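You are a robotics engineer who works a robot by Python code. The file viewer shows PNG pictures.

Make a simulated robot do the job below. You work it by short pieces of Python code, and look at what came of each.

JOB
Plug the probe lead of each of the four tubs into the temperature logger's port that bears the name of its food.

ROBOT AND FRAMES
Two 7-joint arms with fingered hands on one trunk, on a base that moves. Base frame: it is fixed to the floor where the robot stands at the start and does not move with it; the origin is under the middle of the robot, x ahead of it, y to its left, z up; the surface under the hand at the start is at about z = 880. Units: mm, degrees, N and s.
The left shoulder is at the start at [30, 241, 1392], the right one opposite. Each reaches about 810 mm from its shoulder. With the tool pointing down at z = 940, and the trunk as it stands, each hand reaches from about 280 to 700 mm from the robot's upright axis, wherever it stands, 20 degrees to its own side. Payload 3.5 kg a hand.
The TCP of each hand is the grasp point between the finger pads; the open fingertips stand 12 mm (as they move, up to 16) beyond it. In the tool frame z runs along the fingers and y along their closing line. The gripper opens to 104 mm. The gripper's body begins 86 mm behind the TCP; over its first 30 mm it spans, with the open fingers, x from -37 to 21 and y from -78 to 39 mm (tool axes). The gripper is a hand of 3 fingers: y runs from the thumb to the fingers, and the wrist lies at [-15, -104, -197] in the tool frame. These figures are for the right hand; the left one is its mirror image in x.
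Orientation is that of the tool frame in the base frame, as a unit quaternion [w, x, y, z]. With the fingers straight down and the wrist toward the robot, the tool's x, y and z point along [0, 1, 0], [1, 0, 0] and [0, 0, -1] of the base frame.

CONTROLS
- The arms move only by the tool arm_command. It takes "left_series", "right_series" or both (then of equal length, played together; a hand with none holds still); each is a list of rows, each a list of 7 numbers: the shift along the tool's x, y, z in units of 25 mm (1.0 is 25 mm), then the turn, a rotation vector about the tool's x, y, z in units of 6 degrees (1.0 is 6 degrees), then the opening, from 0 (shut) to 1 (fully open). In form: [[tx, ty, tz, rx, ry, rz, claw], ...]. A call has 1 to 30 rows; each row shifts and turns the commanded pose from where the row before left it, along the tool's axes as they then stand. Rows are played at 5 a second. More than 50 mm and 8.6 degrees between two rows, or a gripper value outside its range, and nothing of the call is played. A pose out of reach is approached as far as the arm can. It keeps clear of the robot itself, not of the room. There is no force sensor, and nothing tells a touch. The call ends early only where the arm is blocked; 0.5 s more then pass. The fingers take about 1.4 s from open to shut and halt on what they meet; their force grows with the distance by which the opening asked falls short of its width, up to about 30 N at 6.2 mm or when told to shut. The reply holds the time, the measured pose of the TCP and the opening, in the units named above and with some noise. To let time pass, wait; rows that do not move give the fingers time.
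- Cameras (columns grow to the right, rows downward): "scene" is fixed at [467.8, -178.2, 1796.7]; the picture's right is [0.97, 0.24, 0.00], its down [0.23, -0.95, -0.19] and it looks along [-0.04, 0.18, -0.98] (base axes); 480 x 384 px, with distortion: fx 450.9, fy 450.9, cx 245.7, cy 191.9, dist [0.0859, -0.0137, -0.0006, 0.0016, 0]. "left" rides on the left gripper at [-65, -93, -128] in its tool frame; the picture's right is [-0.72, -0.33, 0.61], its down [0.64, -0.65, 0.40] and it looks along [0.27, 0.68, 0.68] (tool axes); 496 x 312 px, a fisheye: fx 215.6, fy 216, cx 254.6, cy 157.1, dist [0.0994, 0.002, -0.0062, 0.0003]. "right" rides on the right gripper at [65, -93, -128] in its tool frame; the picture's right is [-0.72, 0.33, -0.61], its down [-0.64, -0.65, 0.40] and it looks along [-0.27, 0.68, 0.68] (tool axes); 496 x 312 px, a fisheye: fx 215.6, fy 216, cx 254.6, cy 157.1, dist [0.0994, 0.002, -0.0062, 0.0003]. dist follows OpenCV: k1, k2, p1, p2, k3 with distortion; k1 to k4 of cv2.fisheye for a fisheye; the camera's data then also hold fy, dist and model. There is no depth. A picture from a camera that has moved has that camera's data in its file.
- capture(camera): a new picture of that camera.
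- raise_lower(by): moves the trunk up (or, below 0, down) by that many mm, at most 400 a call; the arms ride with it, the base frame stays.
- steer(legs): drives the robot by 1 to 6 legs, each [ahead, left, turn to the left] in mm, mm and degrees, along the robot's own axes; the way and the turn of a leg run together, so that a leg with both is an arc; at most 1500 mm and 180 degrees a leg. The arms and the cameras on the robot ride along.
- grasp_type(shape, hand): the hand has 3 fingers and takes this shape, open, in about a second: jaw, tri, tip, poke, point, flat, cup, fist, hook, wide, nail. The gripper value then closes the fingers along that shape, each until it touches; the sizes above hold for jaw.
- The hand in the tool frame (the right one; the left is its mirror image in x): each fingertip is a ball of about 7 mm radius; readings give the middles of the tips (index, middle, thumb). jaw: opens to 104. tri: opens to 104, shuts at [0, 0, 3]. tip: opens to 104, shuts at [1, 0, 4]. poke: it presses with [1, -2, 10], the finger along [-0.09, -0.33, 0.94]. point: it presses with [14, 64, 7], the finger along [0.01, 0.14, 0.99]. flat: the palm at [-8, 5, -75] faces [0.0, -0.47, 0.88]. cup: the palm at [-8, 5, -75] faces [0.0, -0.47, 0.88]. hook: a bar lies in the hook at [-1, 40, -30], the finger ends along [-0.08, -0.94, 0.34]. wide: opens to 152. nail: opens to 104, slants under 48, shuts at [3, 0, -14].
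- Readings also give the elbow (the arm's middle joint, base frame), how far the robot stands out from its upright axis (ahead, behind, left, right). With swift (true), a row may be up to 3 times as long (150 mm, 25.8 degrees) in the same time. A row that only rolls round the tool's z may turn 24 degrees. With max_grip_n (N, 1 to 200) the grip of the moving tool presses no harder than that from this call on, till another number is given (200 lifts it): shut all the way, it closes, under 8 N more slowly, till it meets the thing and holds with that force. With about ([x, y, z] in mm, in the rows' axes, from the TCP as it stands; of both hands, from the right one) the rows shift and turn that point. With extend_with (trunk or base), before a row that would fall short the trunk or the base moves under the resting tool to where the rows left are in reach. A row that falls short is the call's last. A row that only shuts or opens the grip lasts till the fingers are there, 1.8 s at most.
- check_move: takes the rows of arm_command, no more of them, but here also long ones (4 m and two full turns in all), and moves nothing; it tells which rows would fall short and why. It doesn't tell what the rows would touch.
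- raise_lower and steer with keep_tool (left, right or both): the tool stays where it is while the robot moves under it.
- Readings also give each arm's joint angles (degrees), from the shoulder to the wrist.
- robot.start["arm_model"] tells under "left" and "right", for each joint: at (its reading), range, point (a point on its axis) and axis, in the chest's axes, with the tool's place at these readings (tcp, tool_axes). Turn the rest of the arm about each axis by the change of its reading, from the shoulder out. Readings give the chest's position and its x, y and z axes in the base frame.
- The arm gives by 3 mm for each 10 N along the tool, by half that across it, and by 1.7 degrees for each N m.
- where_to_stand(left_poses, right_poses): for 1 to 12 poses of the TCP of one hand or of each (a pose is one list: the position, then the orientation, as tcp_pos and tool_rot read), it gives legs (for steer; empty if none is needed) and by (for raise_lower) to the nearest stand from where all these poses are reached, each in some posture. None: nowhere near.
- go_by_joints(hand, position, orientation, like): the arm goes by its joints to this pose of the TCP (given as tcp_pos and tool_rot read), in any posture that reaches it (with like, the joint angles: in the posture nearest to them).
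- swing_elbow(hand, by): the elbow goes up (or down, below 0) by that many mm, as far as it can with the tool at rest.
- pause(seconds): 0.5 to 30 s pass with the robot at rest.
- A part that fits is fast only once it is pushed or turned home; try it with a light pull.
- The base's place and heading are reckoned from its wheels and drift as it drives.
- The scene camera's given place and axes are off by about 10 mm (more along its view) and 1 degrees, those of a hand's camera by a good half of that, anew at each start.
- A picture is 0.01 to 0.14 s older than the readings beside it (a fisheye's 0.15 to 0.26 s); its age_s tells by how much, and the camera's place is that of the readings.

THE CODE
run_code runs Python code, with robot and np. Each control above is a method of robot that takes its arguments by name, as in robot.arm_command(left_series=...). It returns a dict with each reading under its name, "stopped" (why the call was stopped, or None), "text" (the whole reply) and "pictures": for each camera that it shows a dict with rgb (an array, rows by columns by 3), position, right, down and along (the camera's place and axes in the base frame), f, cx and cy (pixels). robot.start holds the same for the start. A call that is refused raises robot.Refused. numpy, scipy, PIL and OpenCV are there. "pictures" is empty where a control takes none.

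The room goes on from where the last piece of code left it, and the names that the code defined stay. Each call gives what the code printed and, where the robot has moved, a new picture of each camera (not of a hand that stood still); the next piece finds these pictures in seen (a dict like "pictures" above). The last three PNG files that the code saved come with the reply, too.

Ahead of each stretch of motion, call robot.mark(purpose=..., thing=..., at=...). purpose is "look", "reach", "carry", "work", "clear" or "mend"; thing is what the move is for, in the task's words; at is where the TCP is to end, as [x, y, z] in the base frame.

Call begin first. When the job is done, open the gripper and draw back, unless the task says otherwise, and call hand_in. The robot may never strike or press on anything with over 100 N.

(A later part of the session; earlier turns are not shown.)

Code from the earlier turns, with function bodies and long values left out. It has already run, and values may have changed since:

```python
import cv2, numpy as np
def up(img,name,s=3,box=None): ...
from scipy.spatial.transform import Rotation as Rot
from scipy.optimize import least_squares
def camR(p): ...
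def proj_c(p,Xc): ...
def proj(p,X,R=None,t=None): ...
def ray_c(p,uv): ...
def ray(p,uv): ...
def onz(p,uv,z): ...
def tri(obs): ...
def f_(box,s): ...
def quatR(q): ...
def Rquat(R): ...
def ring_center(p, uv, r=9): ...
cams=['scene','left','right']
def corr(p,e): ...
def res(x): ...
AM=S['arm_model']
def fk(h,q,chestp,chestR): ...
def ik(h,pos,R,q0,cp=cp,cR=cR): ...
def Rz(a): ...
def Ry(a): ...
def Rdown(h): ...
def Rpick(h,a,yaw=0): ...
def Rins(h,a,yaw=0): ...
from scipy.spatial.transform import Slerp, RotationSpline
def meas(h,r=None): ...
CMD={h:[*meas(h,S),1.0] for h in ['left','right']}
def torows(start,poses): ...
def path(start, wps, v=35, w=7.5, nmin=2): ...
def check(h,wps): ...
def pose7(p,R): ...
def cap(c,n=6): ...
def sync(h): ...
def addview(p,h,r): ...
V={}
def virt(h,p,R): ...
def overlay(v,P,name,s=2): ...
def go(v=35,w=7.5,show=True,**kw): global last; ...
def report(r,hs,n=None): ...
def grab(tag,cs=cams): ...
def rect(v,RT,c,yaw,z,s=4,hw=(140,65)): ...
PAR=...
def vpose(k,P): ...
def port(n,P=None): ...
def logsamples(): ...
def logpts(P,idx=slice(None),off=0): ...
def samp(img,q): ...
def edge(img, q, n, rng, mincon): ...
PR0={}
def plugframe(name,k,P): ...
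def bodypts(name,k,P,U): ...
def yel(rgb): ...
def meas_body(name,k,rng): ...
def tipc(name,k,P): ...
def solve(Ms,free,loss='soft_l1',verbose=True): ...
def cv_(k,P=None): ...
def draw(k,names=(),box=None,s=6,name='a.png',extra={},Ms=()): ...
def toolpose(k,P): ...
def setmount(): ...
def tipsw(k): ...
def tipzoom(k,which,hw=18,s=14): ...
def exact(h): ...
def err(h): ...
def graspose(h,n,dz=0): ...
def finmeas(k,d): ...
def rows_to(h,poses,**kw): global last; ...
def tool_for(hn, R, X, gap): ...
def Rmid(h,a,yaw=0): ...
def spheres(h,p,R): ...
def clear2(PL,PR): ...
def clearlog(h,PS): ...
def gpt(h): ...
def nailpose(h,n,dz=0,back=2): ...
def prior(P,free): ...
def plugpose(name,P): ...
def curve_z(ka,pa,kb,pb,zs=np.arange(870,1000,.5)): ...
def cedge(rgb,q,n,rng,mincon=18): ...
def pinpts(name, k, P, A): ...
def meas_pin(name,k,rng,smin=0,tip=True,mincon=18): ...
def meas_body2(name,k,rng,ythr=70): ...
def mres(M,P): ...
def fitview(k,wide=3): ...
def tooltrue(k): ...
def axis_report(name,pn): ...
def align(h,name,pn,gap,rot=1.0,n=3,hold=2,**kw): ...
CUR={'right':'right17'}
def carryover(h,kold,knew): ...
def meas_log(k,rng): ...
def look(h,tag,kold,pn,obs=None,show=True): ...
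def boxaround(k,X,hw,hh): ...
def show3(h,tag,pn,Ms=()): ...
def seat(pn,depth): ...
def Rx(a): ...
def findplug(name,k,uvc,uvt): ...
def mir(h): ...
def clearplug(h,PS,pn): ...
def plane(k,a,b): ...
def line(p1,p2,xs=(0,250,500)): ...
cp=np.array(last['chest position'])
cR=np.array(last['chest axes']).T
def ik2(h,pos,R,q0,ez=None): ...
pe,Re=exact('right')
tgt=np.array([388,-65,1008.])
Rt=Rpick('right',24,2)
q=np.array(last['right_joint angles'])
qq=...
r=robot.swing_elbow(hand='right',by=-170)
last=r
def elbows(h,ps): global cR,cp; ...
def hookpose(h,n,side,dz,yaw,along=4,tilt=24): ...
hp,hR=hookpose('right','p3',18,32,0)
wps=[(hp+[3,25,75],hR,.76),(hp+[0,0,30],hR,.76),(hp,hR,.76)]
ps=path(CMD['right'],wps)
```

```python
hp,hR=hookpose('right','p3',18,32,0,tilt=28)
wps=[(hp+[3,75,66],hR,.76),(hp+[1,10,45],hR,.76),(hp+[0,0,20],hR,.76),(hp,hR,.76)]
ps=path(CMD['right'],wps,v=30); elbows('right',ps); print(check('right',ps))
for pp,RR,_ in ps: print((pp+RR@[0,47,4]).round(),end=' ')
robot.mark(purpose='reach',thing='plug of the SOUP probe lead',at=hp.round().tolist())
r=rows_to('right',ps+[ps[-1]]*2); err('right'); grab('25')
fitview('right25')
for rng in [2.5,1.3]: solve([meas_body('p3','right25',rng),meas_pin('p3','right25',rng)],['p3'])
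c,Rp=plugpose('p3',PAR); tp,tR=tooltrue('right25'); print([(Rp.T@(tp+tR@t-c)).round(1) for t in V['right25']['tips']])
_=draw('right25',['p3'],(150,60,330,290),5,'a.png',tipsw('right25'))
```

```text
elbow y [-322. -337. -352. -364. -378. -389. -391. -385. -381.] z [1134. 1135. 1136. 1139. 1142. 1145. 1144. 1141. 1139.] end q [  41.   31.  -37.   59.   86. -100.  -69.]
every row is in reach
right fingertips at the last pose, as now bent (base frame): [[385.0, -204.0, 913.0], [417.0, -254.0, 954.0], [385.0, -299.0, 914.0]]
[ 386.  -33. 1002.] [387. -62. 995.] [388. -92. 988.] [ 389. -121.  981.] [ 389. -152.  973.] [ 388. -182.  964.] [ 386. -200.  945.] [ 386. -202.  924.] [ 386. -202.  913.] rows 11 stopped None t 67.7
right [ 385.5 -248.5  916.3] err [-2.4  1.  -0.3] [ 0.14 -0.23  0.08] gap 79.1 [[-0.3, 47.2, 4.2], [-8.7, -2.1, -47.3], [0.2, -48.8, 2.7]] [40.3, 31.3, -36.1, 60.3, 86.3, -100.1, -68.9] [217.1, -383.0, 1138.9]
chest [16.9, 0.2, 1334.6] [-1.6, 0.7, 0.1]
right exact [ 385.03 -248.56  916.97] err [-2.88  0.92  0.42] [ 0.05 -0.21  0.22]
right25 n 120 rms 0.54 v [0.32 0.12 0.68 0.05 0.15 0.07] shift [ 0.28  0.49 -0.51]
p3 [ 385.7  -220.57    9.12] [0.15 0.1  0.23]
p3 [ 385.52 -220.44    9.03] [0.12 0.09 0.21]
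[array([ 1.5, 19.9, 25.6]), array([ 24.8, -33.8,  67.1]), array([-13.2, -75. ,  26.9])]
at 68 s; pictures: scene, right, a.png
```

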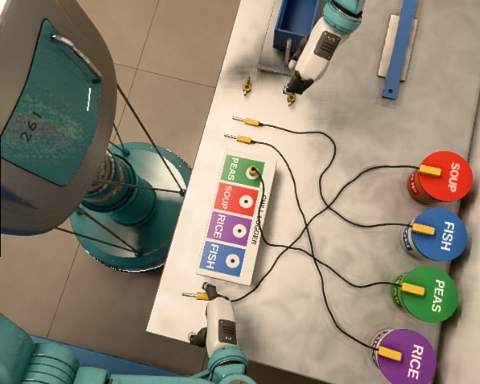

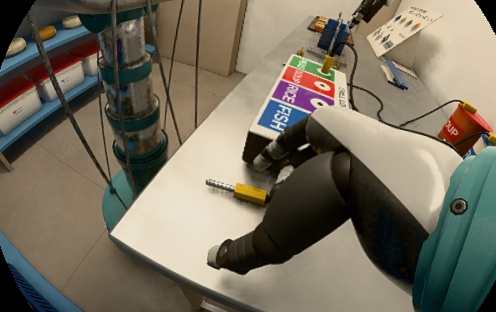

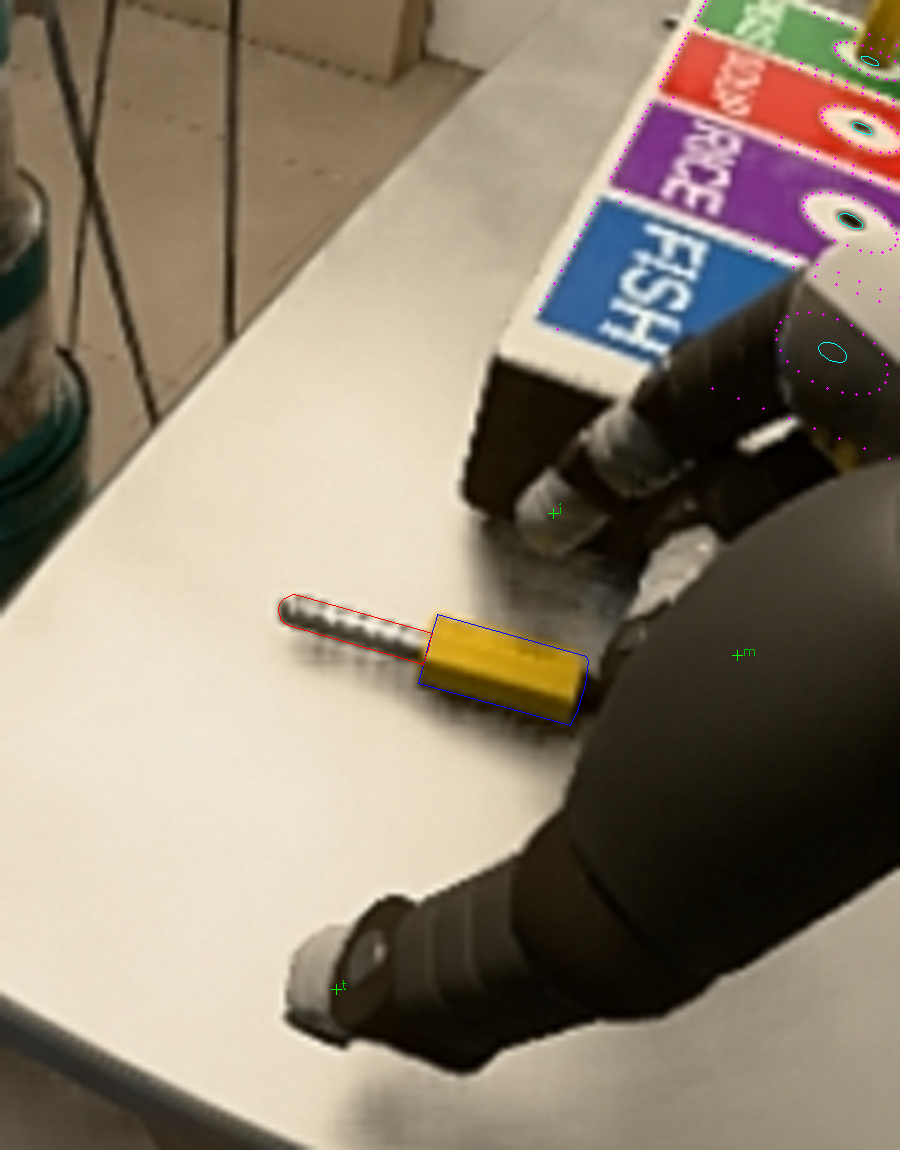

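```python
p,R,g=CMD['right']
robot.mark(purpose='work',thing='draw the SOUP plug away from the logger',at=(p+[4,-36,-21.5]).round().tolist())
ps=[(p+np.array(d),R,.76) for d in [(1.5,-1,-8),(3.5,-2.5,-17),(4.5,-5,-21),(4.5,-12,-21.5),(4.5,-21,-21.5),(4.5,-30,-21.5),(4.5,-36,-21.5)]]
PAR['tmp']=PAR['p3']+[2,-30,4]; TILT=27; gp,gR=nailpose('right','tmp',back=4); pre=gp+[2.5,-1,19]; print(ps[-1][0],pre)
SL=Slerp([0,1],Rot.from_matrix([R,gR])); q0=ps[-1][0]
ps2=[(q0+(pre-q0)*t+[0,0,6*np.sin(np.pi*t)],SL(t).as_matrix(),.76+(.27-.76)*u) for t,u in [(.2,.15),(.45,.42),(.7,.7),(.9,.92),(1,1),(1,1),(1,1),(1,1)]]
elbows('right',ps+ps2); print(check('right',ps+ps2))
r=rows_to('right',ps)
robot.mark(purpose='reach',thing='plug of the SOUP probe lead',at=gp.round().tolist())
r=rows_to('right',ps2); err('right'); grab('26'); fitview('right26')
_=draw('right26',['tmp'],(150,60,330,290),5,'a.png',tipsw('right26'))
```

```text
[ 392.40786963 -285.48010716  895.05554117] [ 389.46276344 -251.57279206  895.46508894]
elbow y [-377. -372. -370. -372. -374. -376. -378. -375. -370. -363. -356. -352.
 -352. -352. -352.] z [1138. 1138. 1139. 1140. 1143. 1145. 1146. 1146. 1146. 1146. 1146. 1145.
 1145. 1145. 1145.] end q [  46.   25.  -42.   47.   82. -104.  -84.]
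every row is in reach
right fingertips at the last pose, as now bent (base frame): [[376.0, -207.0, 891.0], [418.0, -249.0, 933.0], [398.0, -300.0, 892.0]]
rows 7 stopped None t 69.5
right [ 391.8 -286.7  894.2] err [-0.6 -1.2 -0.9] [ 0.17 -0.23  0.19] gap 79.1 [[-0.3, 47.2, 4.2], [-8.7, -2.1, -47.3], [0.2, -48.8, 2.7]] [43.8, 30.2, -36.8, 46.0, 84.4, -100.5, -80.4] [230.6, -376.3, 1143.8]
chest [16.8, 0.2, 1334.6] [-1.6, 0.7, 0.1]
rows 8 stopped None t 71.5
right [ 387.4 -252.1  893.7] err [-2.1 -0.5 -1.8] [ 0.25 -0.07  0.26] gap 29.3 [[2.2, 21.2, -14.3], [-8.6, -2.6, -47.5], [1.9, -22.6, -14.2]] [45.8, 25.3, -41.4, 47.6, 81.1, -103.8, -84.7] [243.8, -350.8, 1143.7]
chest [16.8, 0.2, 1334.6] [-1.6, 0.7, 0.1]
right exact [ 387.75 -252.6   893.89] err [-1.72 -1.02 -1.58] [ 0.2  -0.02  0.22]
right26 n 106 rms 0.4 v [ 0.37 -0.75  0.72 -0.09 -0.01  0.07] shift [-0.25  1.07  0.05]
at 71 s; pictures: scene, right, a.png
```

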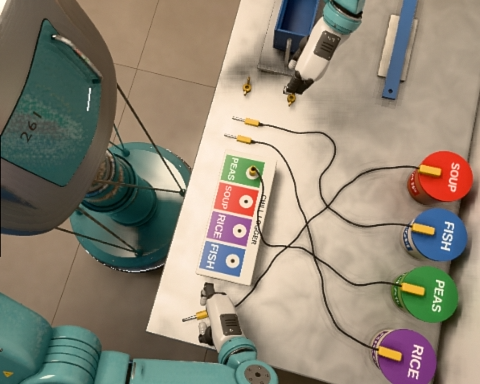

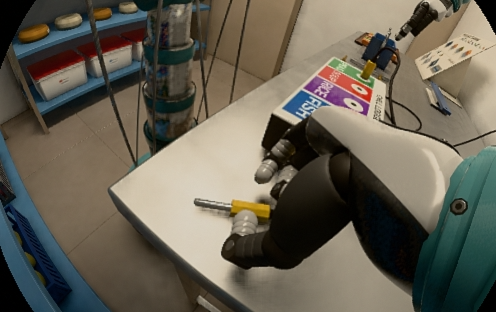

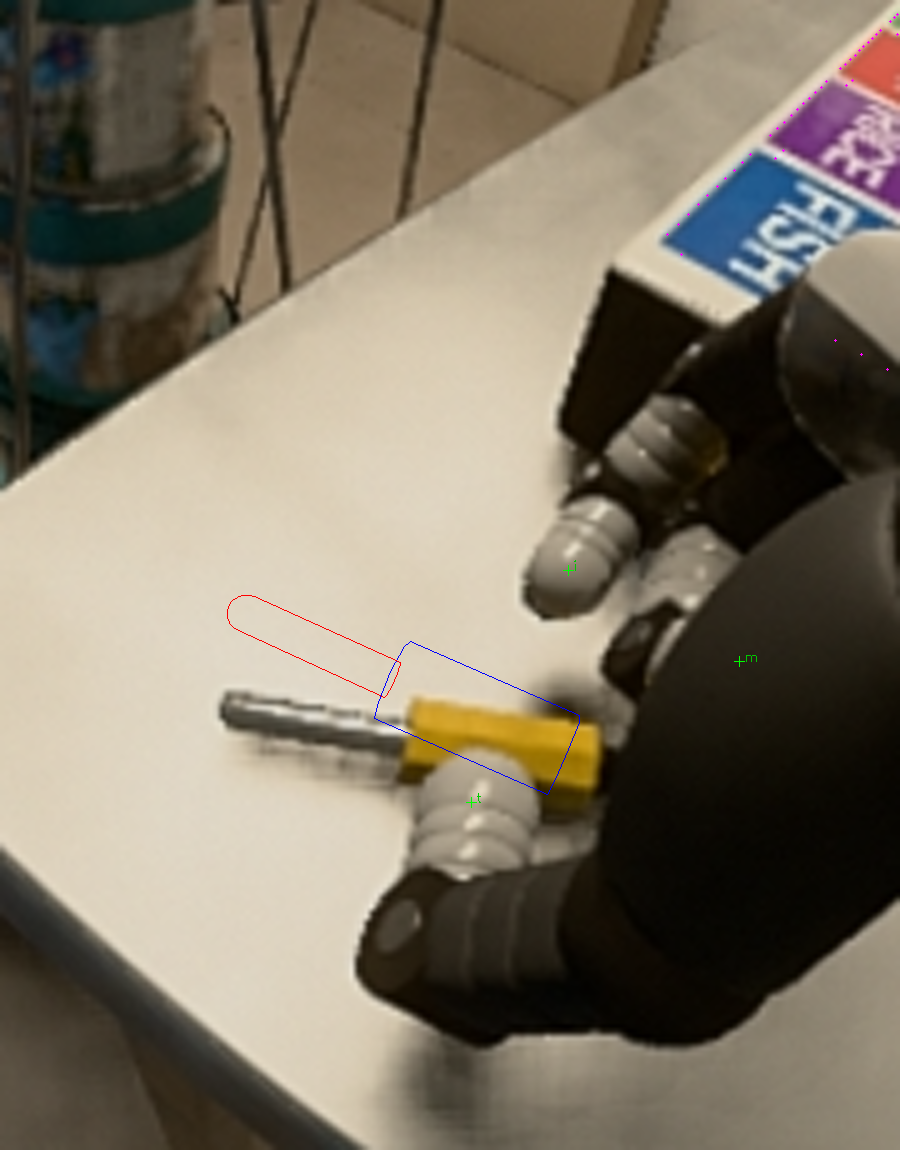

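```python
g=f_((150,60),5)
findplug('p3b','right26',g(500,755),g(238,710))
for rng in [1.5,1.2]: solve([meas_body('p3b','right26',rng),meas_pin('p3b','right26',rng)],['p3b'])
def nailcmd(h,n,k,back=4,dz=-1.0,yawoff=0,tilt=None):
    # command that puts the tips' middle at the plug, allowing for the arm's present errors
    c,Rp=plugpose(n,PAR); R=Rpick(h,tilt or TILT,PAR[n][2]+yawoff); X=c+Rp[:,0]*back; X[2]=PAR['zt'][0]+9+dz
    tp,tR=tooltrue(k); D=CMD[h][1]@tR.T
    return X-R@(np.array([2.3,-1.2,-14])*mir(h))+(CMD[h][0]-tp),D@R
g1,gR=nailcmd('right','p3b','right26'); print(g1)
ps=path(CMD['right'],[(g1+[0,0,13],gR,.27),(g1,gR,.27)],v=8,w=5); elbows('right',ps); print(check('right',ps)); print(clearlog('right',ps))
_=draw('right26',['p3b'],(180,160,290,250),9,'a.png')
```

```text
p3b [ 394.37 -253.88   29.39] [0.12 0.1  0.47]
p3b [ 394.43 -253.81   29.36] [0.09 0.09 0.17]
p3b [ 394.43 -253.75   29.48] [0.09 0.09 0.17]
[ 395.45261659 -252.70732503  876.99370867]
elbow y [-346. -333. -321. -310. -301. -294.] z [1148. 1154. 1159. 1163. 1165. 1167.] end q [  55.   14.  -50.   25.   74. -106. -106.]
every row is in reach
right fingertips at the last pose, as now bent (base frame): [[388.0, -233.0, 890.0], [422.0, -242.0, 915.0], [410.0, -271.0, 891.0]]
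[ 9.  9. 10. 10.  2. -3.]
at 71 s; pictures: scene, a.png
```

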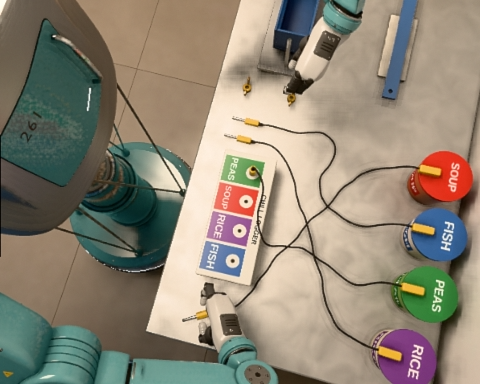

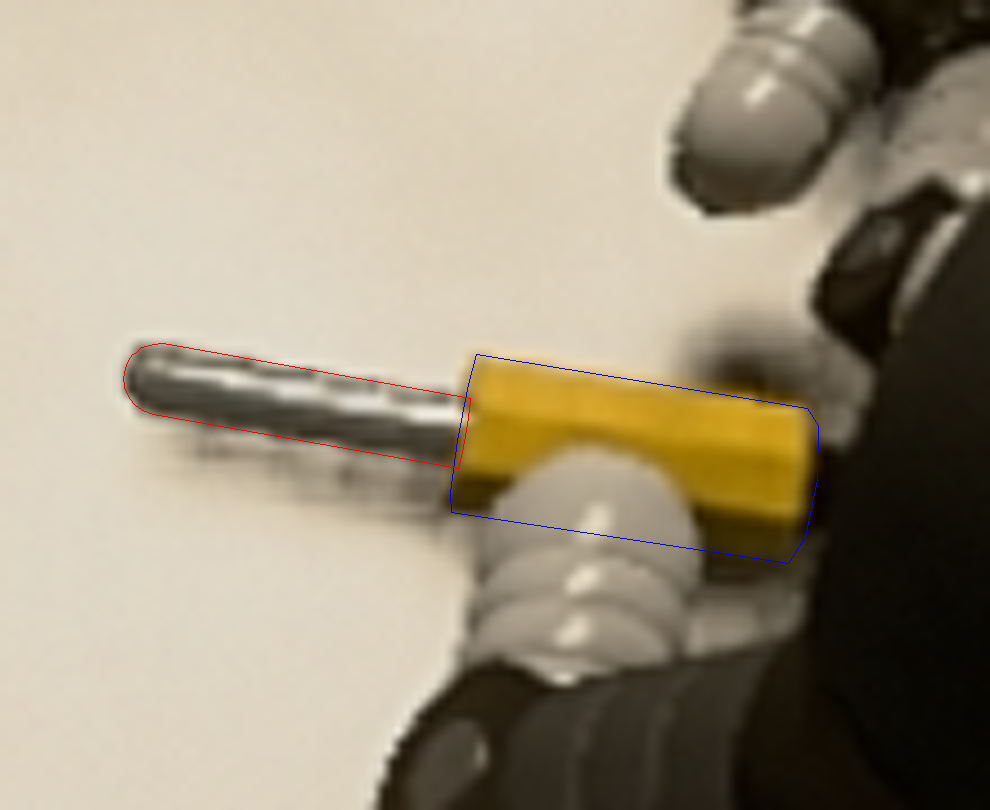

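```python
def tipsrel(k,n):
    c,Rp=plugpose(n,PAR); tp,tR=tooltrue(k); return np.array([Rp.T@(tp+tR@V[k]['tips'][i]-c) for i in(0,2)])
def pinch(h,n,ps,tag,kprev,force=5,back=4,zt=1.8):
    r=rows_to(h,ps+[ps[-1]]); err(h); grab(tag,[h]); k=h+tag; PAR['v_'+k]=PAR['v_'+kprev].copy()
    T=tipsrel(k,n); print(T.round(1)); c,Rp=plugpose(n,PAR); s=1 if h=='right' else -1
    d=np.array([back,1.2*s,zt])-T.mean(0); d=np.clip(d,-3,3); d[0]*=.5; print('correction',d.round(1))
    p,R,g=CMD[h]; p=p+Rp@d
    r=rows_to(h,[(p,R,g),(p,R,0),(p,R,0)],max_grip_n=force); err(h); grab(tag+'c',[h]); PAR['v_'+k+'c']=PAR['v_'+kprev].copy(); T=tipsrel(k+'c',n); print(T.round(1),np.linalg.norm(T[0]-T[1]))
pinch('right','p3b',ps,'27','right26')
_=draw('right27c',['p3b'],(170,140,300,260),8,'a.png',tipsw('right27c'))
```

```text
rows 7 stopped None t 73.0
right [ 393.4 -253.8  877.7] err [-2.1 -1.1  0.7] [0.24 0.05 0.09] gap 28.9 [[2.2, 21.2, -14.3], [-8.6, -4.4, -47.1], [2.1, -22.2, -14.9]] [54.1, 15.5, -49.4, 27.5, 74.2, -106.2, -105.2] [279.8, -299.1, 1164.1]
chest [16.9, 0.3, 1334.6] [-1.6, 0.7, 0.1]
right exact [ 393.34 -252.53  877.52] err [-2.11  0.18  0.53] [0.19 0.02 0.06]
[[  4.3  23.7   3.9]
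 [  4.5 -19.7   4.3]]
correction [-0.2 -0.8 -2.3]
rows 3 stopped None t 74.8
right [ 393.4 -256.9  875.6] err [-2.3 -3.4  0.9] [ 0.38 -0.17 -0.06] gap 9.2 [[2.7, 9.9, -12.6], [-8.6, -4.2, -50.1], [2.7, -15.4, -15.1]] [54.5, 15.0, -49.6, 25.8, 73.9, -105.8, -106.2] [284.3, -295.5, 1168.8]
chest [16.9, 0.2, 1334.6] [-1.6, 0.7, 0.1]
right exact [ 393.61 -254.54  875.78] err [-2.04 -1.05  1.09] [ 0.25 -0.01  0.13]
[[  2.3  10.5   0.8]
 [  3.4 -14.8   3.1]] 25.423217734976113
at 75 s; pictures: scene, right, a.png
```

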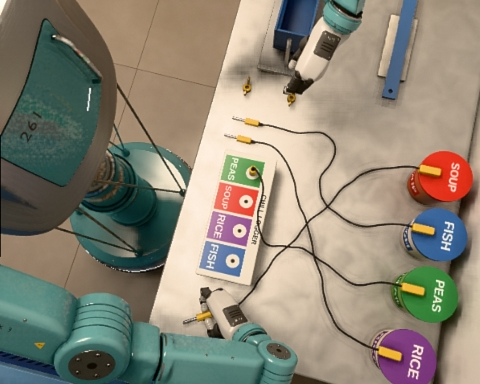

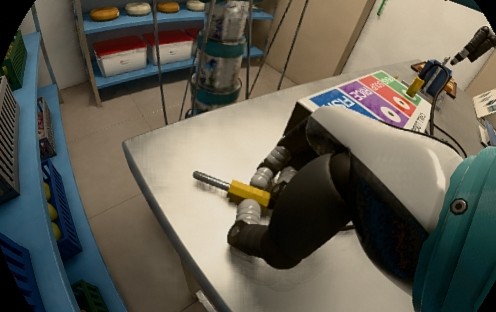

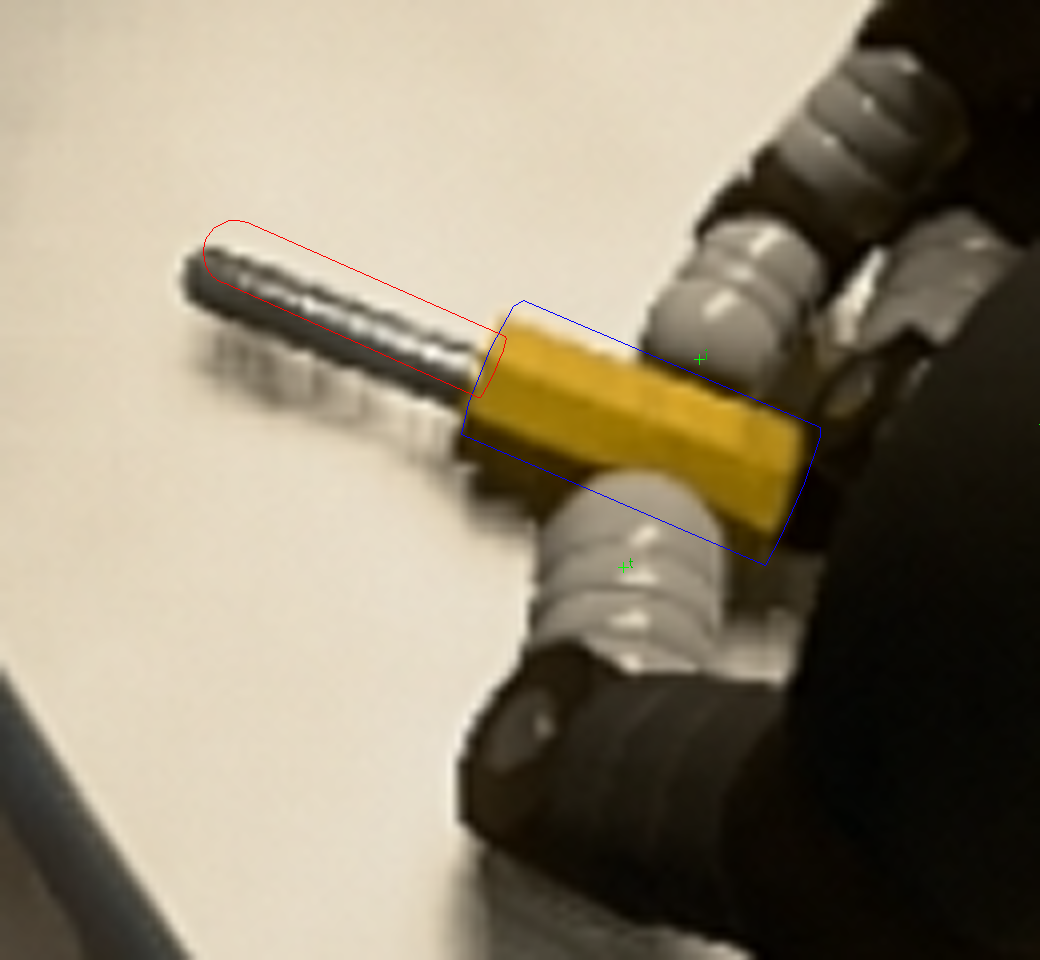

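```python
def inhand(h,n,k,hn):
    PAR['tmp']=PAR[n].copy()
    for rng in [4,2,1.3]: solve([meas_body('tmp',k,rng),meas_pin('tmp',k,rng)],['tmp'],verbose=rng<2)
    tp,tR=tooltrue(k); c,Rp=plugpose('tmp',PAR); PR0[hn]=tR.T@Rp; PAR[hn]=np.r_[tR.T@(c-tp),0,0,0]; print(PAR[hn][:3].round(1),PR0[hn][:,0].round(3))
def upright(h,hn,yaw):
    R=Rins(h,TILT,yaw); a=R@PR0[hn][:,0]; ax=np.cross(a,[0,0,1.]); return Rot.from_rotvec(ax).as_matrix()@R
inhand('right','p3b','right27c','h3')
Ri=upright('right','h3',12); T=tool_for('h3',Ri,port('soup'),10)+[1.5,0,0]; print(T)
p,R,_g=CMD['right']; SL=Slerp([0,1],Rot.from_matrix([R,Ri]))
wps=[(p+[0,0,25],R,0),(np.array([398,-235,955.]),SL(.15).as_matrix(),0),(np.array([410,-130,997.]),SL(.58).as_matrix(),0),(T+[-3,-20,12],SL(.94).as_matrix(),0),(T,Ri,0)]
ps=path(CMD['right'],wps,28,7); print(len(ps),clearlog('right',ps),clearplug('right',ps+[(T-[0,0,40],Ri,0)],'peas'),clearlog('right',[(T-[0,0,40],Ri,0)])); elbows('right',ps); print(check('right',ps+[(T-[0,0,48],Ri,0)]))
print([(pp+RR@(PAR['h3'][:3]-45*PR0['h3'][:,0])).round().tolist() for pp,RR,_ in ps])
```

```text
tmp [ 394.84 -255.01   32.91] [0.08 0.08 0.17]
[  4.6  -1.9 -10.7] [-0.89   0.061 -0.453]
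[433.57599206 -16.61061428 983.96708895]
16 [ 9. 21. 35. 42. 45. 51. 59. 64. 66. 65. 65. 64. 62. 60. 49. 39.] [224. 224. 217. 207. 193. 178. 161. 143. 125. 108.  91.  73.  55.  37.
  24.  15.  15.] [6.]
elbow y [-308. -345. -371. -386. -396. -402. -404. -404. -401. -397. -389. -379.
 -366. -351. -339. -333.] z [1163. 1154. 1149. 1144. 1139. 1133. 1126. 1117. 1108. 1097. 1087. 1076.
 1065. 1056. 1050. 1048.] end q [  5.  21. -35. 113.  41. -34. -93.]
every row is in reach
right fingertips at the last pose, as now bent (base frame): [[417.0, -11.0, 940.0], [394.0, -32.0, 966.0], [421.0, -35.0, 939.0]]
[[359.0, -279.0, 900.0], [359.0, -277.0, 926.0], [359.0, -266.0, 949.0], [360.0, -254.0, 959.0], [361.0, -238.0, 965.0], [364.0, -219.0, 970.0], [367.0, -197.0, 972.0], [371.0, -175.0, 973.0], [376.0, -154.0, 971.0], [381.0, -133.0, 967.0], [389.0, -112.0, 963.0], [397.0, -92.0, 959.0], [406.0, -70.0, 956.0], [414.0, -47.0, 953.0], [420.0, -30.0, 946.0], [423.0, -21.0, 940.0]]
at 75 s; pictures: scene
```

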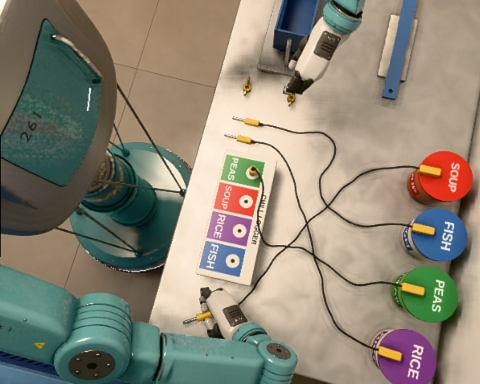

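```python
wps=[(p+[0,0,25],R,0),(np.array([397,-225,950.]),SL(.1).as_matrix(),0),(np.array([410,-112,993.]),SL(.55).as_matrix(),0),(T+[-3,-16,11],SL(.94).as_matrix(),0),(T,Ri,0)]
ps=path(CMD['right'],wps,26,7); elbows('right',ps); print(clearlog('right',ps))
ps=[(p+[0,0,5],R,0)]+ps
robot.mark(purpose='carry',thing='plug of the SOUP probe lead',at=T.round().tolist())
r=rows_to('right',ps+[ps[-1]]*3); err('right'); grab('28')
for c in cams: fitview(c+'28',4)
def fromhand(k,hn):
    tp,tR=tooltrue(k); c,Rh=plugpose(hn,PAR); PR0['w']=tR@Rh; PAR['w']=np.r_[tp+tR@c,0,0,0]; CUR[V[k]['cam']]=k
fromhand('right28','h3'); axis_report('w','soup'); show3('right','28','soup')
```

```text
elbow y [-308. -336. -354. -365. -376. -383. -386. -387. -386. -385. -382. -378.
 -371. -363. -351. -342. -337.] z [1163. 1156. 1151. 1147. 1140. 1134. 1127. 1119. 1110. 1101. 1092. 1083.
 1074. 1065. 1057. 1051. 1049.] end q [  6.  22. -36. 113.  41. -33. -92.]
[ 8. 17. 24. 31. 34. 43. 51. 57. 61. 62. 62. 62. 61. 60. 59. 49. 39.]
rows 21 stopped None t 79.1
right [430.8 -18.6 985.7] err [-2.8 -2.   1.7] [-0.11 -0.02  0.05] gap 8.0 [[2.7, 9.9, -12.6], [-8.9, -3.5, -57.0], [2.8, -14.8, -15.4]] [10.7, 27.7, -43.4, 113.6, 34.6, -28.1, -79.4] [97.3, -360.3, 1062.4]
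chest [16.8, 0.2, 1334.7] [-1.6, 0.7, 0.1]
right exact [429.9  -18.47 983.35] err [-3.68 -1.86 -0.61] [-0.03  0.06  0.01]
scene28 n 162 rms 0.42 v [ 0.05 -0.09 -0.12 -0.01 -0.    0.02] shift [0.03 0.07 0.14]
left28 n 88 rms 0.35 v [-0.55  0.09 -1.07  0.07  0.11 -0.08] shift [0.51 0.61 0.91]
right28 n 172 rms 0.53 v [-0.85 -0.45  1.33 -0.11  0.04 -0.09] shift [ 0.64  1.15 -0.99]
centre [419.74 -21.81 983.3 ] axis [-0.001  0.     1.   ] lean deg (x,y) [-0.1  0. ] end-port [-1.33 -0.9   8.76]
at 79 s; pictures: scene, right, a.png, b.png
```

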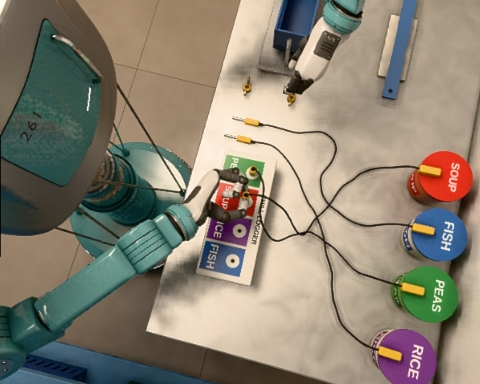

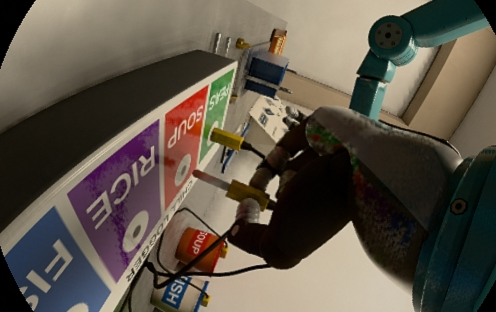

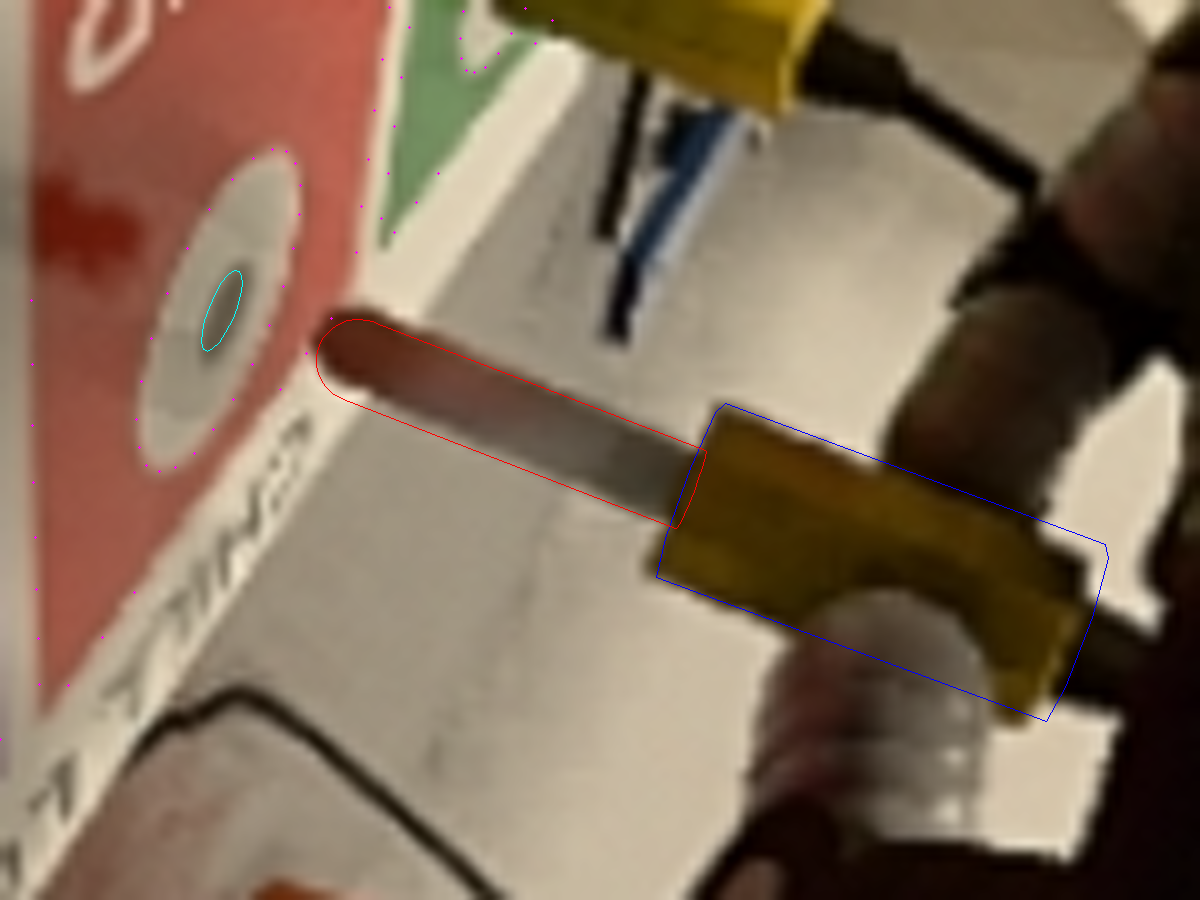

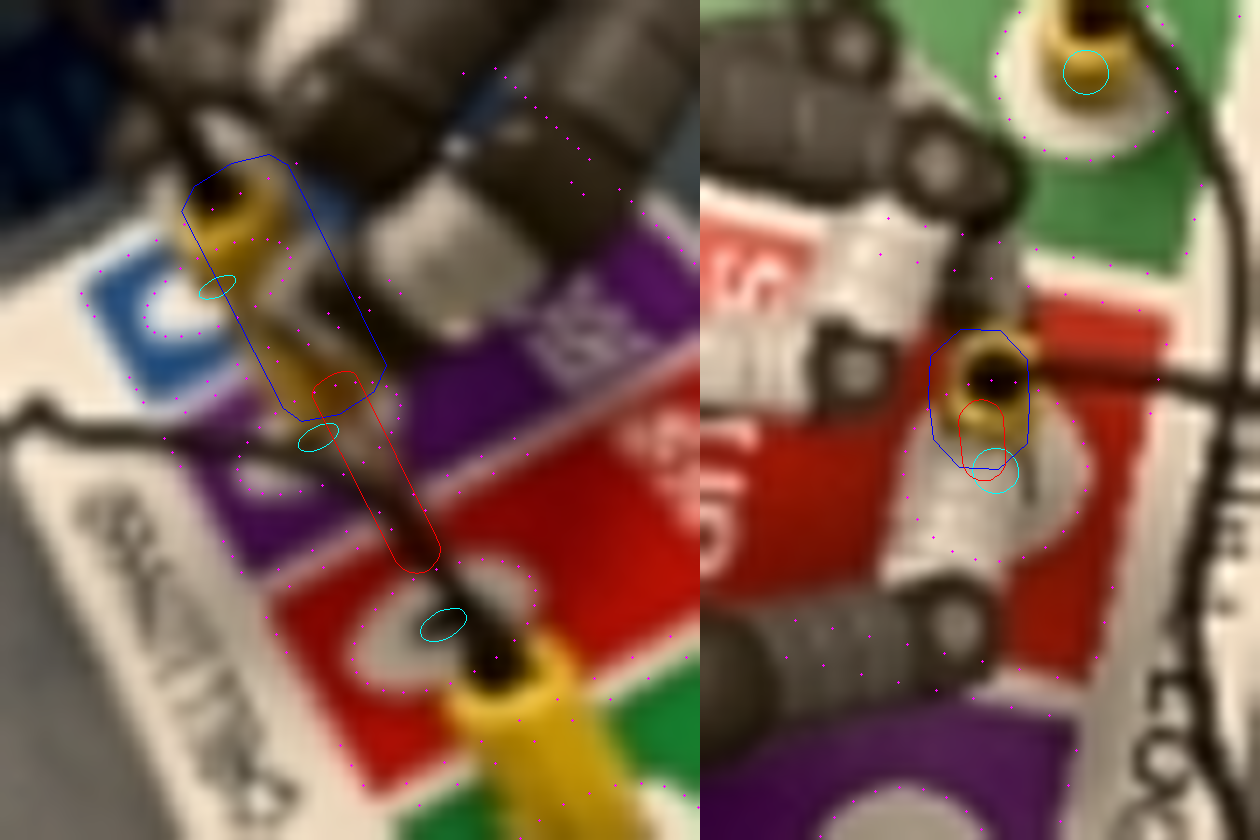

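```python
def topmeas(h,tag,pn,uo=None,us=None):
    o='left' if h=='right' else 'right'; c,R=plugpose('w',PAR); X=(c+port(pn))/2+[0,0,5]; M=[]
    if uo: M.append(dict(kind='axis',k=o+tag,name='w',s=15,m=f_(boxaround(o+tag,X,25,30),14)(*uo),sd=.4))
    if us: M.append(dict(kind='axis',k='scene'+tag,name='w',s=15,m=f_(boxaround('scene'+tag,X,20,30),14)(us[0]-700,us[1]),sd=.25))
    return M
def fitw(h,tag,pn,extra=(),opin=False,rngs=(2.5,1.5,1.2),tip=True,smin=0):
    o='left' if h=='right' else 'right'
    for rng in rngs:
        Me=[meas_pin('w',h+tag,rng,tip=tip,smin=smin),meas_body2('w',h+tag,rng),meas_body2('w',o+tag,rng)]+([meas_pin('w',o+tag,rng,mincon=12)] if opin else [])
        solve(Me+list(extra)+[dict(kind='fn',f=lambda P:P['w'][5:]/10)],['w'],verbose=False); axis_report('w',pn)
    print([(M['kind'],M['k'],len(mres(M,PAR)),round(float(mres(M,PAR).mean()),2),round(float(mres(M,PAR).std()),2)) for M in Me+list(extra)])
    show3(h,tag,pn,Me)
fitw('right','28','soup',topmeas('right','28','soup',(228,205),(993,381)))
```

```text
centre [421.27 -21.07 982.64] axis [ 0.027 -0.024  0.999] lean deg (x,y) [ 1.6 -1.4] end-port [-1.07  0.92  8.13]
centre [421.36 -21.01 982.61] axis [ 0.035 -0.016  0.999] lean deg (x,y) [ 2.  -0.9] end-port [-1.35  0.63  8.1 ]
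centre [421.37 -20.99 982.61] axis [ 0.036 -0.015  0.999] lean deg (x,y) [ 2.  -0.9] end-port [-1.34  0.63  8.1 ]
[('pin', 'right28', 51, 0.35, 0.48), ('body', 'right28', 75, -0.09, 0.52), ('body', 'left28', 16, -0.0, 0.83), ('axis', 'left28', 2, -0.64, 0.45), ('axis', 'scene28', 2, -0.11, 0.65)]
at 79 s; pictures: a.png, b.png
```

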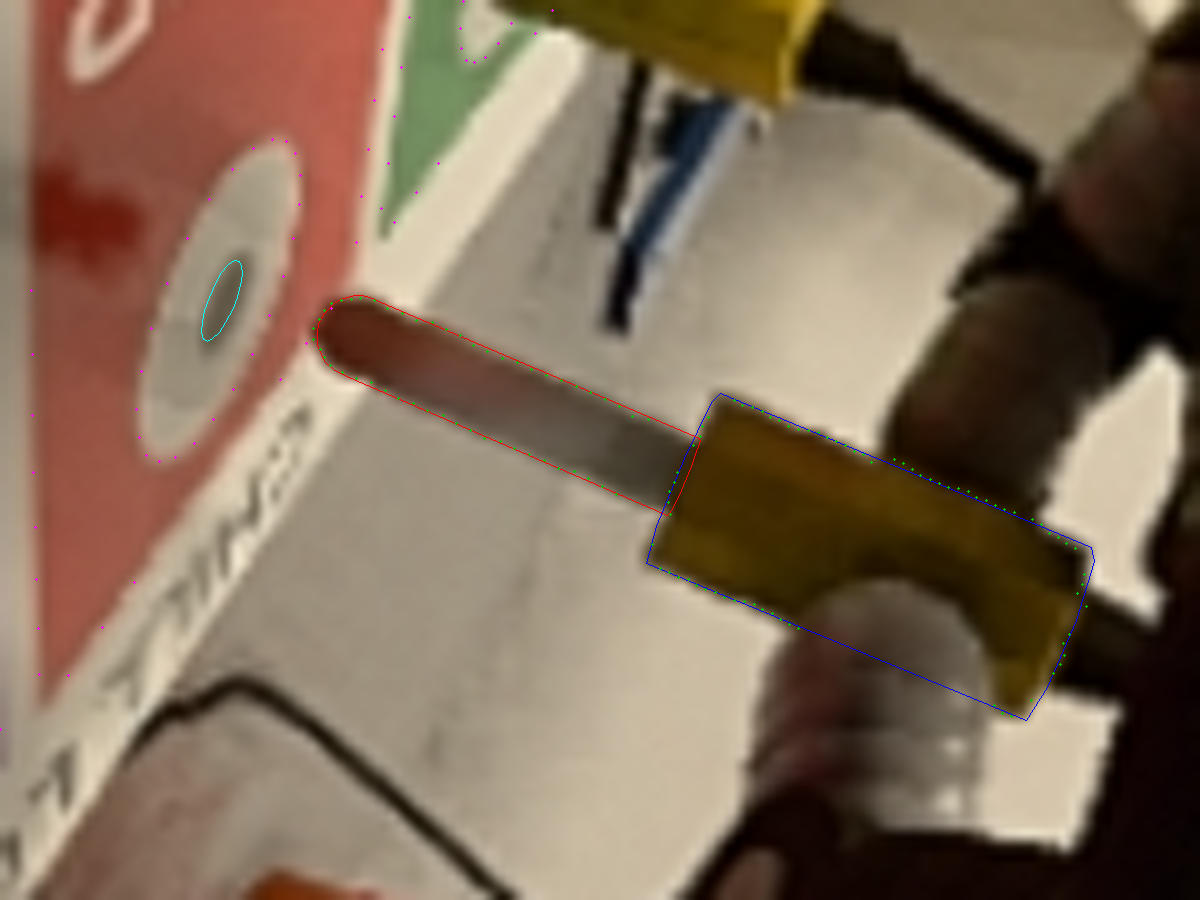

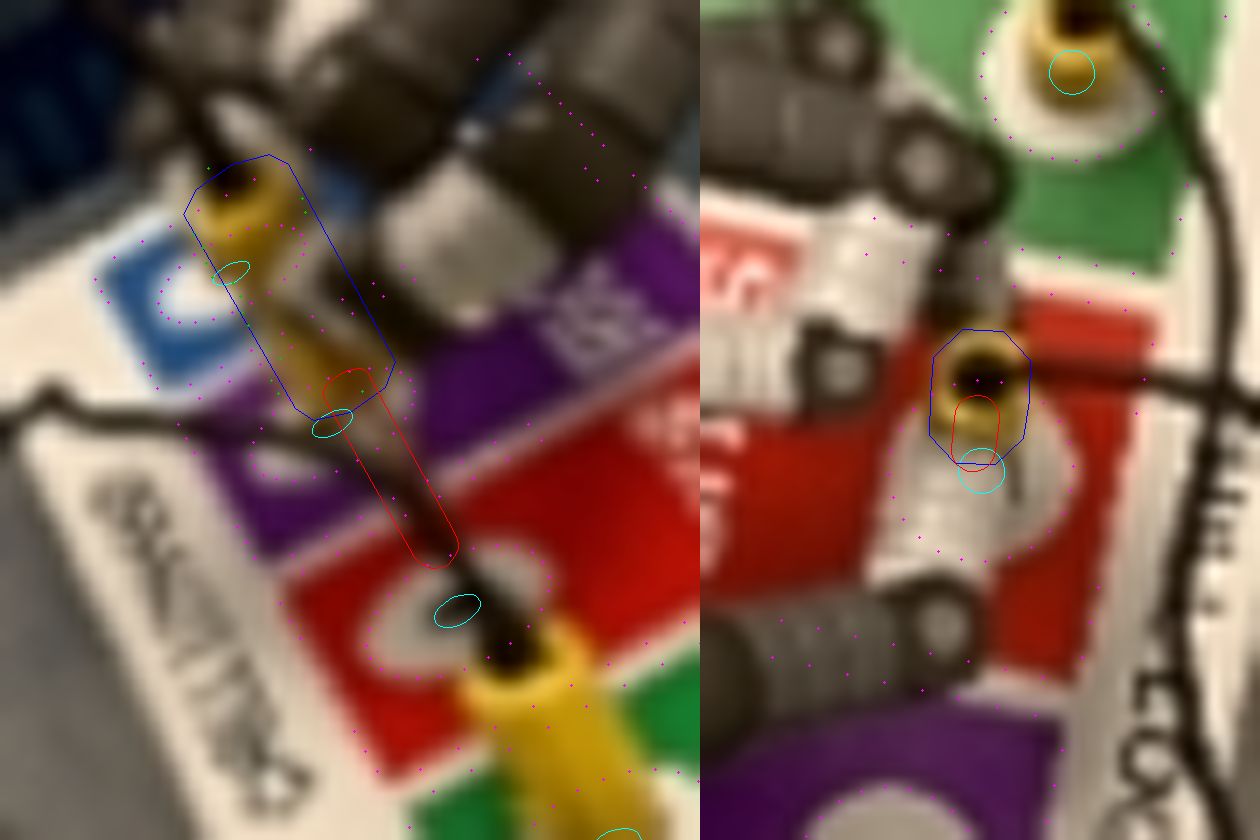

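```python
def alignposes(h,pn,gap,n=2):
    c,Rw=plugpose('w',PAR); a=Rw[:,0]; end=c-a*45.1; ax=np.cross(a,[0,0,1.]); rv=ax/np.linalg.norm(ax)*np.arcsin(np.linalg.norm(ax))
    d=port(pn)+[0,0,gap]-end; p,R,g=CMD[h]; tp=tooltrue(CUR[h])[0]; ps=[]
    for t in np.sin(np.linspace(0,np.pi/2,n+1)[1:])**1.5:
        D=Rot.from_rotvec(rv*t).as_matrix(); ps.append((p+(end+d*t+D@(tp-end)-tp),D@R,g))
    return ps
ps=alignposes('right','soup',3.5); p,R,g=ps[-1]
ps+=[(p-[0,0,z],R,0) for z in (2,5,8,11,12,12)]
robot.mark(purpose='work',thing='plug of the SOUP lead into the SOUP port',at=(p-[0,0,33.5]).round().tolist())
r=rows_to('right',ps); err('right'); grab('29'); look('right','29','right28','soup'); show3('right','29','soup')
tp,tR=tooltrue('right29'); print([(tp+tR@t-port('soup')).round(1) for t in V['right29']['tips']])
```

```text
rows 8 stopped None t 80.8
right [432.1 -17.4 969.2] err [-1.2 -0.9  1.5] [-0.1  -0.09 -0.  ] gap 8.0 [[2.7, 9.9, -12.6], [-8.9, -3.5, -57.0], [2.8, -14.8, -15.4]] [10.2, 27.4, -45.0, 110.6, 33.1, -24.2, -81.4] [94.9, -359.3, 1061.0]
chest [16.9, 0.2, 1334.6] [-1.6, 0.7, 0.1]
right exact [430.71 -18.21 967.87] err [-2.6  -1.66  0.19] [-0.17 -0.05  0.03]
right29 n 139 rms 0.64 v [-0.11  0.1   1.64 -0.09  0.    0.02] shift [ 1.04  1.27 -0.09]
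left29 n 77 rms 0.34 v [-0.26  0.11 -1.01  0.09  0.06 -0.08] shift [0.26 0.68 0.75]
rigid: centre [422.6  -20.61 967.58] axis [0.    0.002 1.   ] lean deg (x,y) [0.  0.1] end-port [ 1.49  0.24 -6.96]
[array([-3.5, 10.8, 41.7]), array([-35. , -10.7,  70.5]), array([ -0.9, -14. ,  41.9])]
at 81 s; pictures: scene, right, a.png, b.png
```

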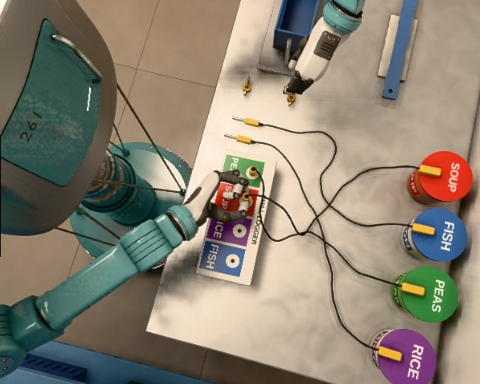

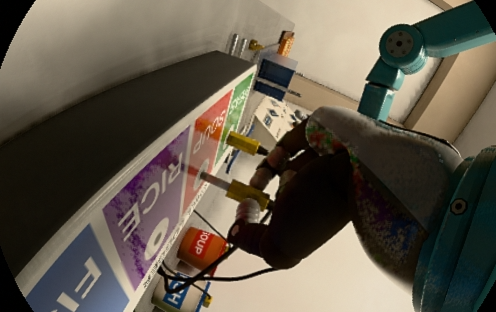

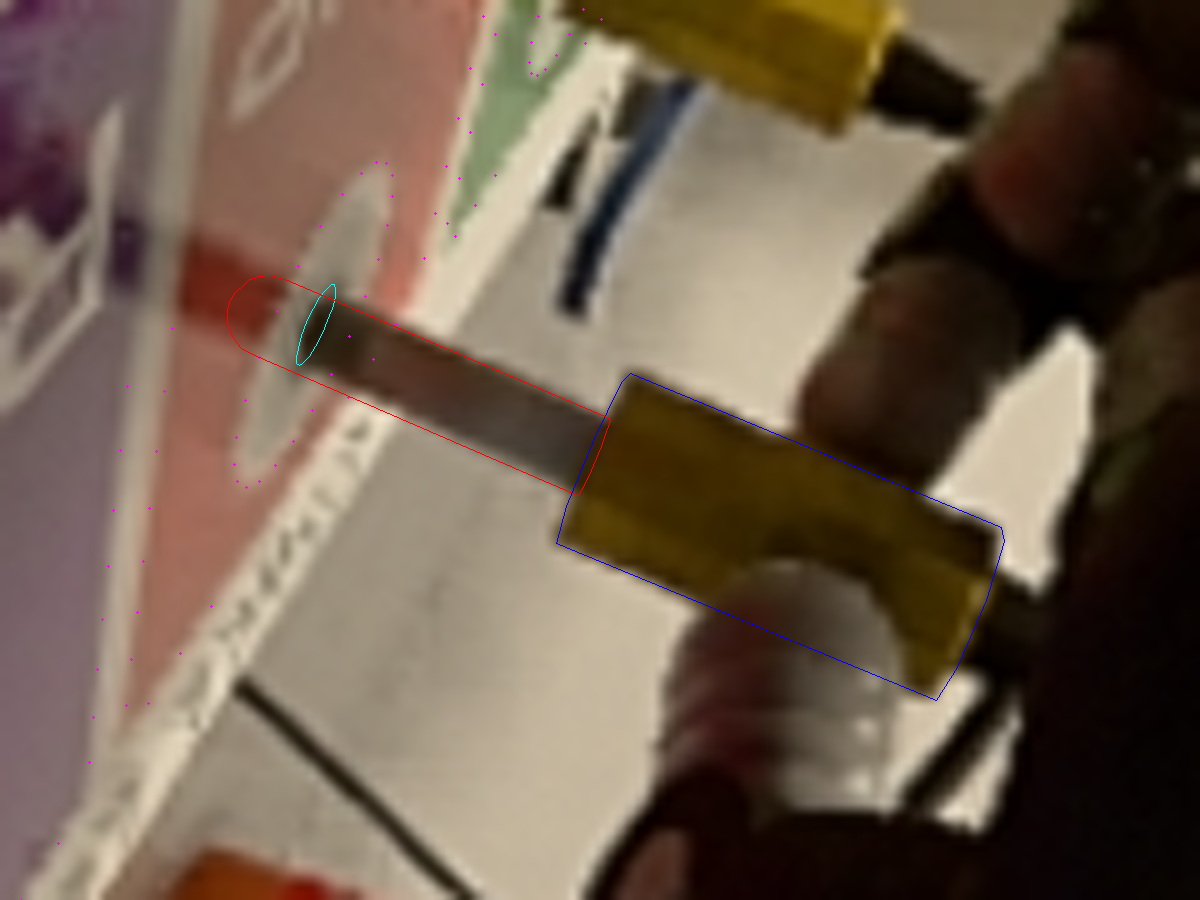

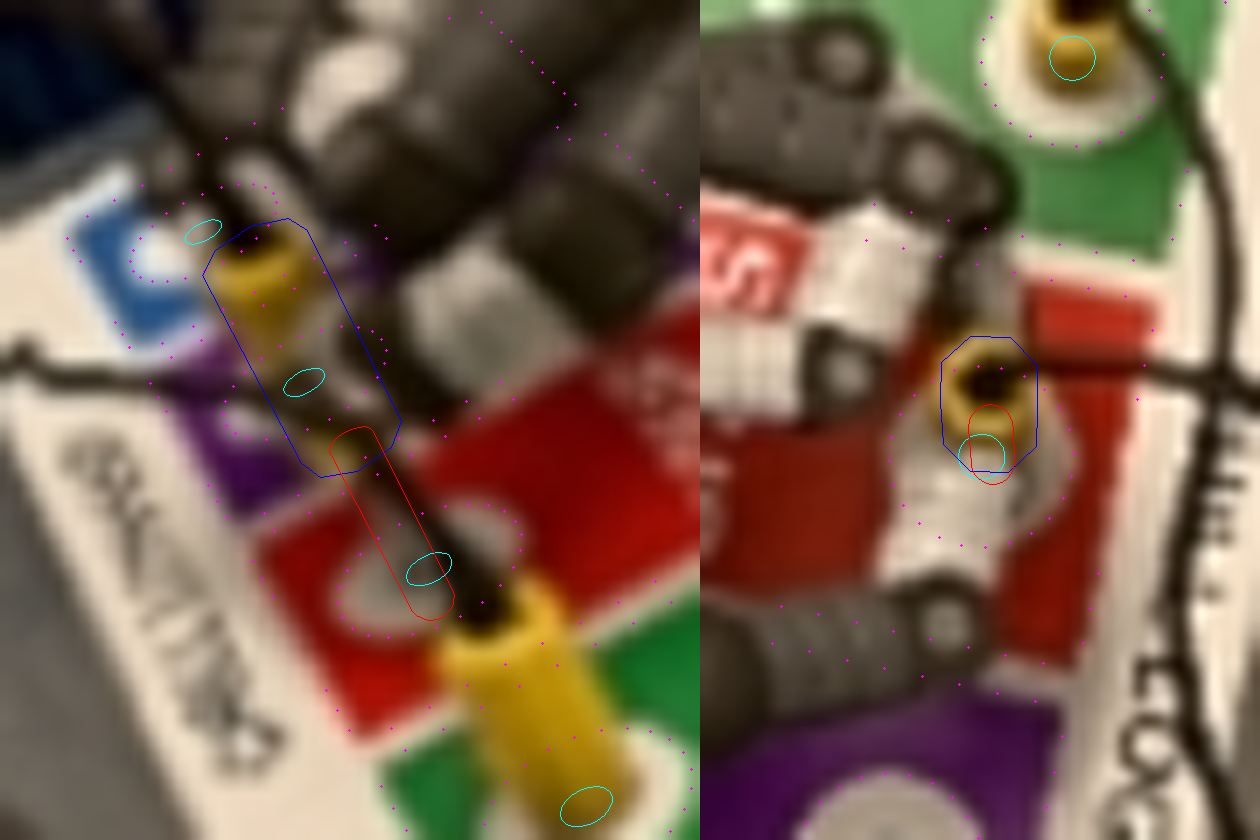

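```python
p,R,g=CMD['right']; p=p+[-.7,-.2,0]
r=rows_to('right',[(p-[0,0,z],R,0) for z in (3,7,10)])
r=rows_to('right',[(p-[0,0,z],R,0) for z in (11,12,15,19,23,27,29,30,30)],max_grip_n=30); err('right'); grab('30')
PAR['v_right30']=PAR['v_right29'].copy(); fitview('left30',4)
seat('soup',30); show3('right','30','soup')
tp,tR=tooltrue('right30'); print([(tp+tR@t-port('soup')).round(1) for t in V['right30']['tips']])
```

```text
rows 3 stopped None t 81.7
right [431.  -15.6 959.2] err [-1.6  1.1  1.5] [-0.06 -0.09  0.15] gap 8.0 [[2.7, 9.9, -12.6], [-8.9, -3.5, -57.0], [1.3, -13.7, -15.0]] [10.1, 27.5, -45.8, 109.2, 33.3, -22.3, -81.9] [92.8, -362.7, 1062.7]
chest [16.7, 0.3, 1334.7] [-1.6, 0.7, 0.1]
rows 9 stopped None t 83.6
right [431.8 -17.3 943. ] err [-0.8 -0.6  5.3] [ 0.28 -0.62 -0.08] gap 7.3 [[2.7, 9.9, -12.6], [-9.3, -2.2, -58.0], [1.5, -12.8, -14.8]] [10.9, 27.8, -48.0, 105.5, 34.2, -18.0, -82.8] [95.4, -361.7, 1064.4]
chest [16.4, -0.8, 1334.3] [-1.6, 0.7, 0.1]
right exact [431.92 -18.45 942.84] err [-0.69 -1.7   5.17] [ 0.27 -0.46 -0.01]
left30 n 78 rms 0.26 v [ 0.5  -0.03 -0.13 -0.01  0.11  0.04] shift [-0.46  0.23 -0.06]
[array([-2.3, 10.5, 16.6]), array([-35. , -10.1,  45.9]), array([  1. , -12.1,  17.7])]
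at 84 s; pictures: scene, right, a.png, b.png
```

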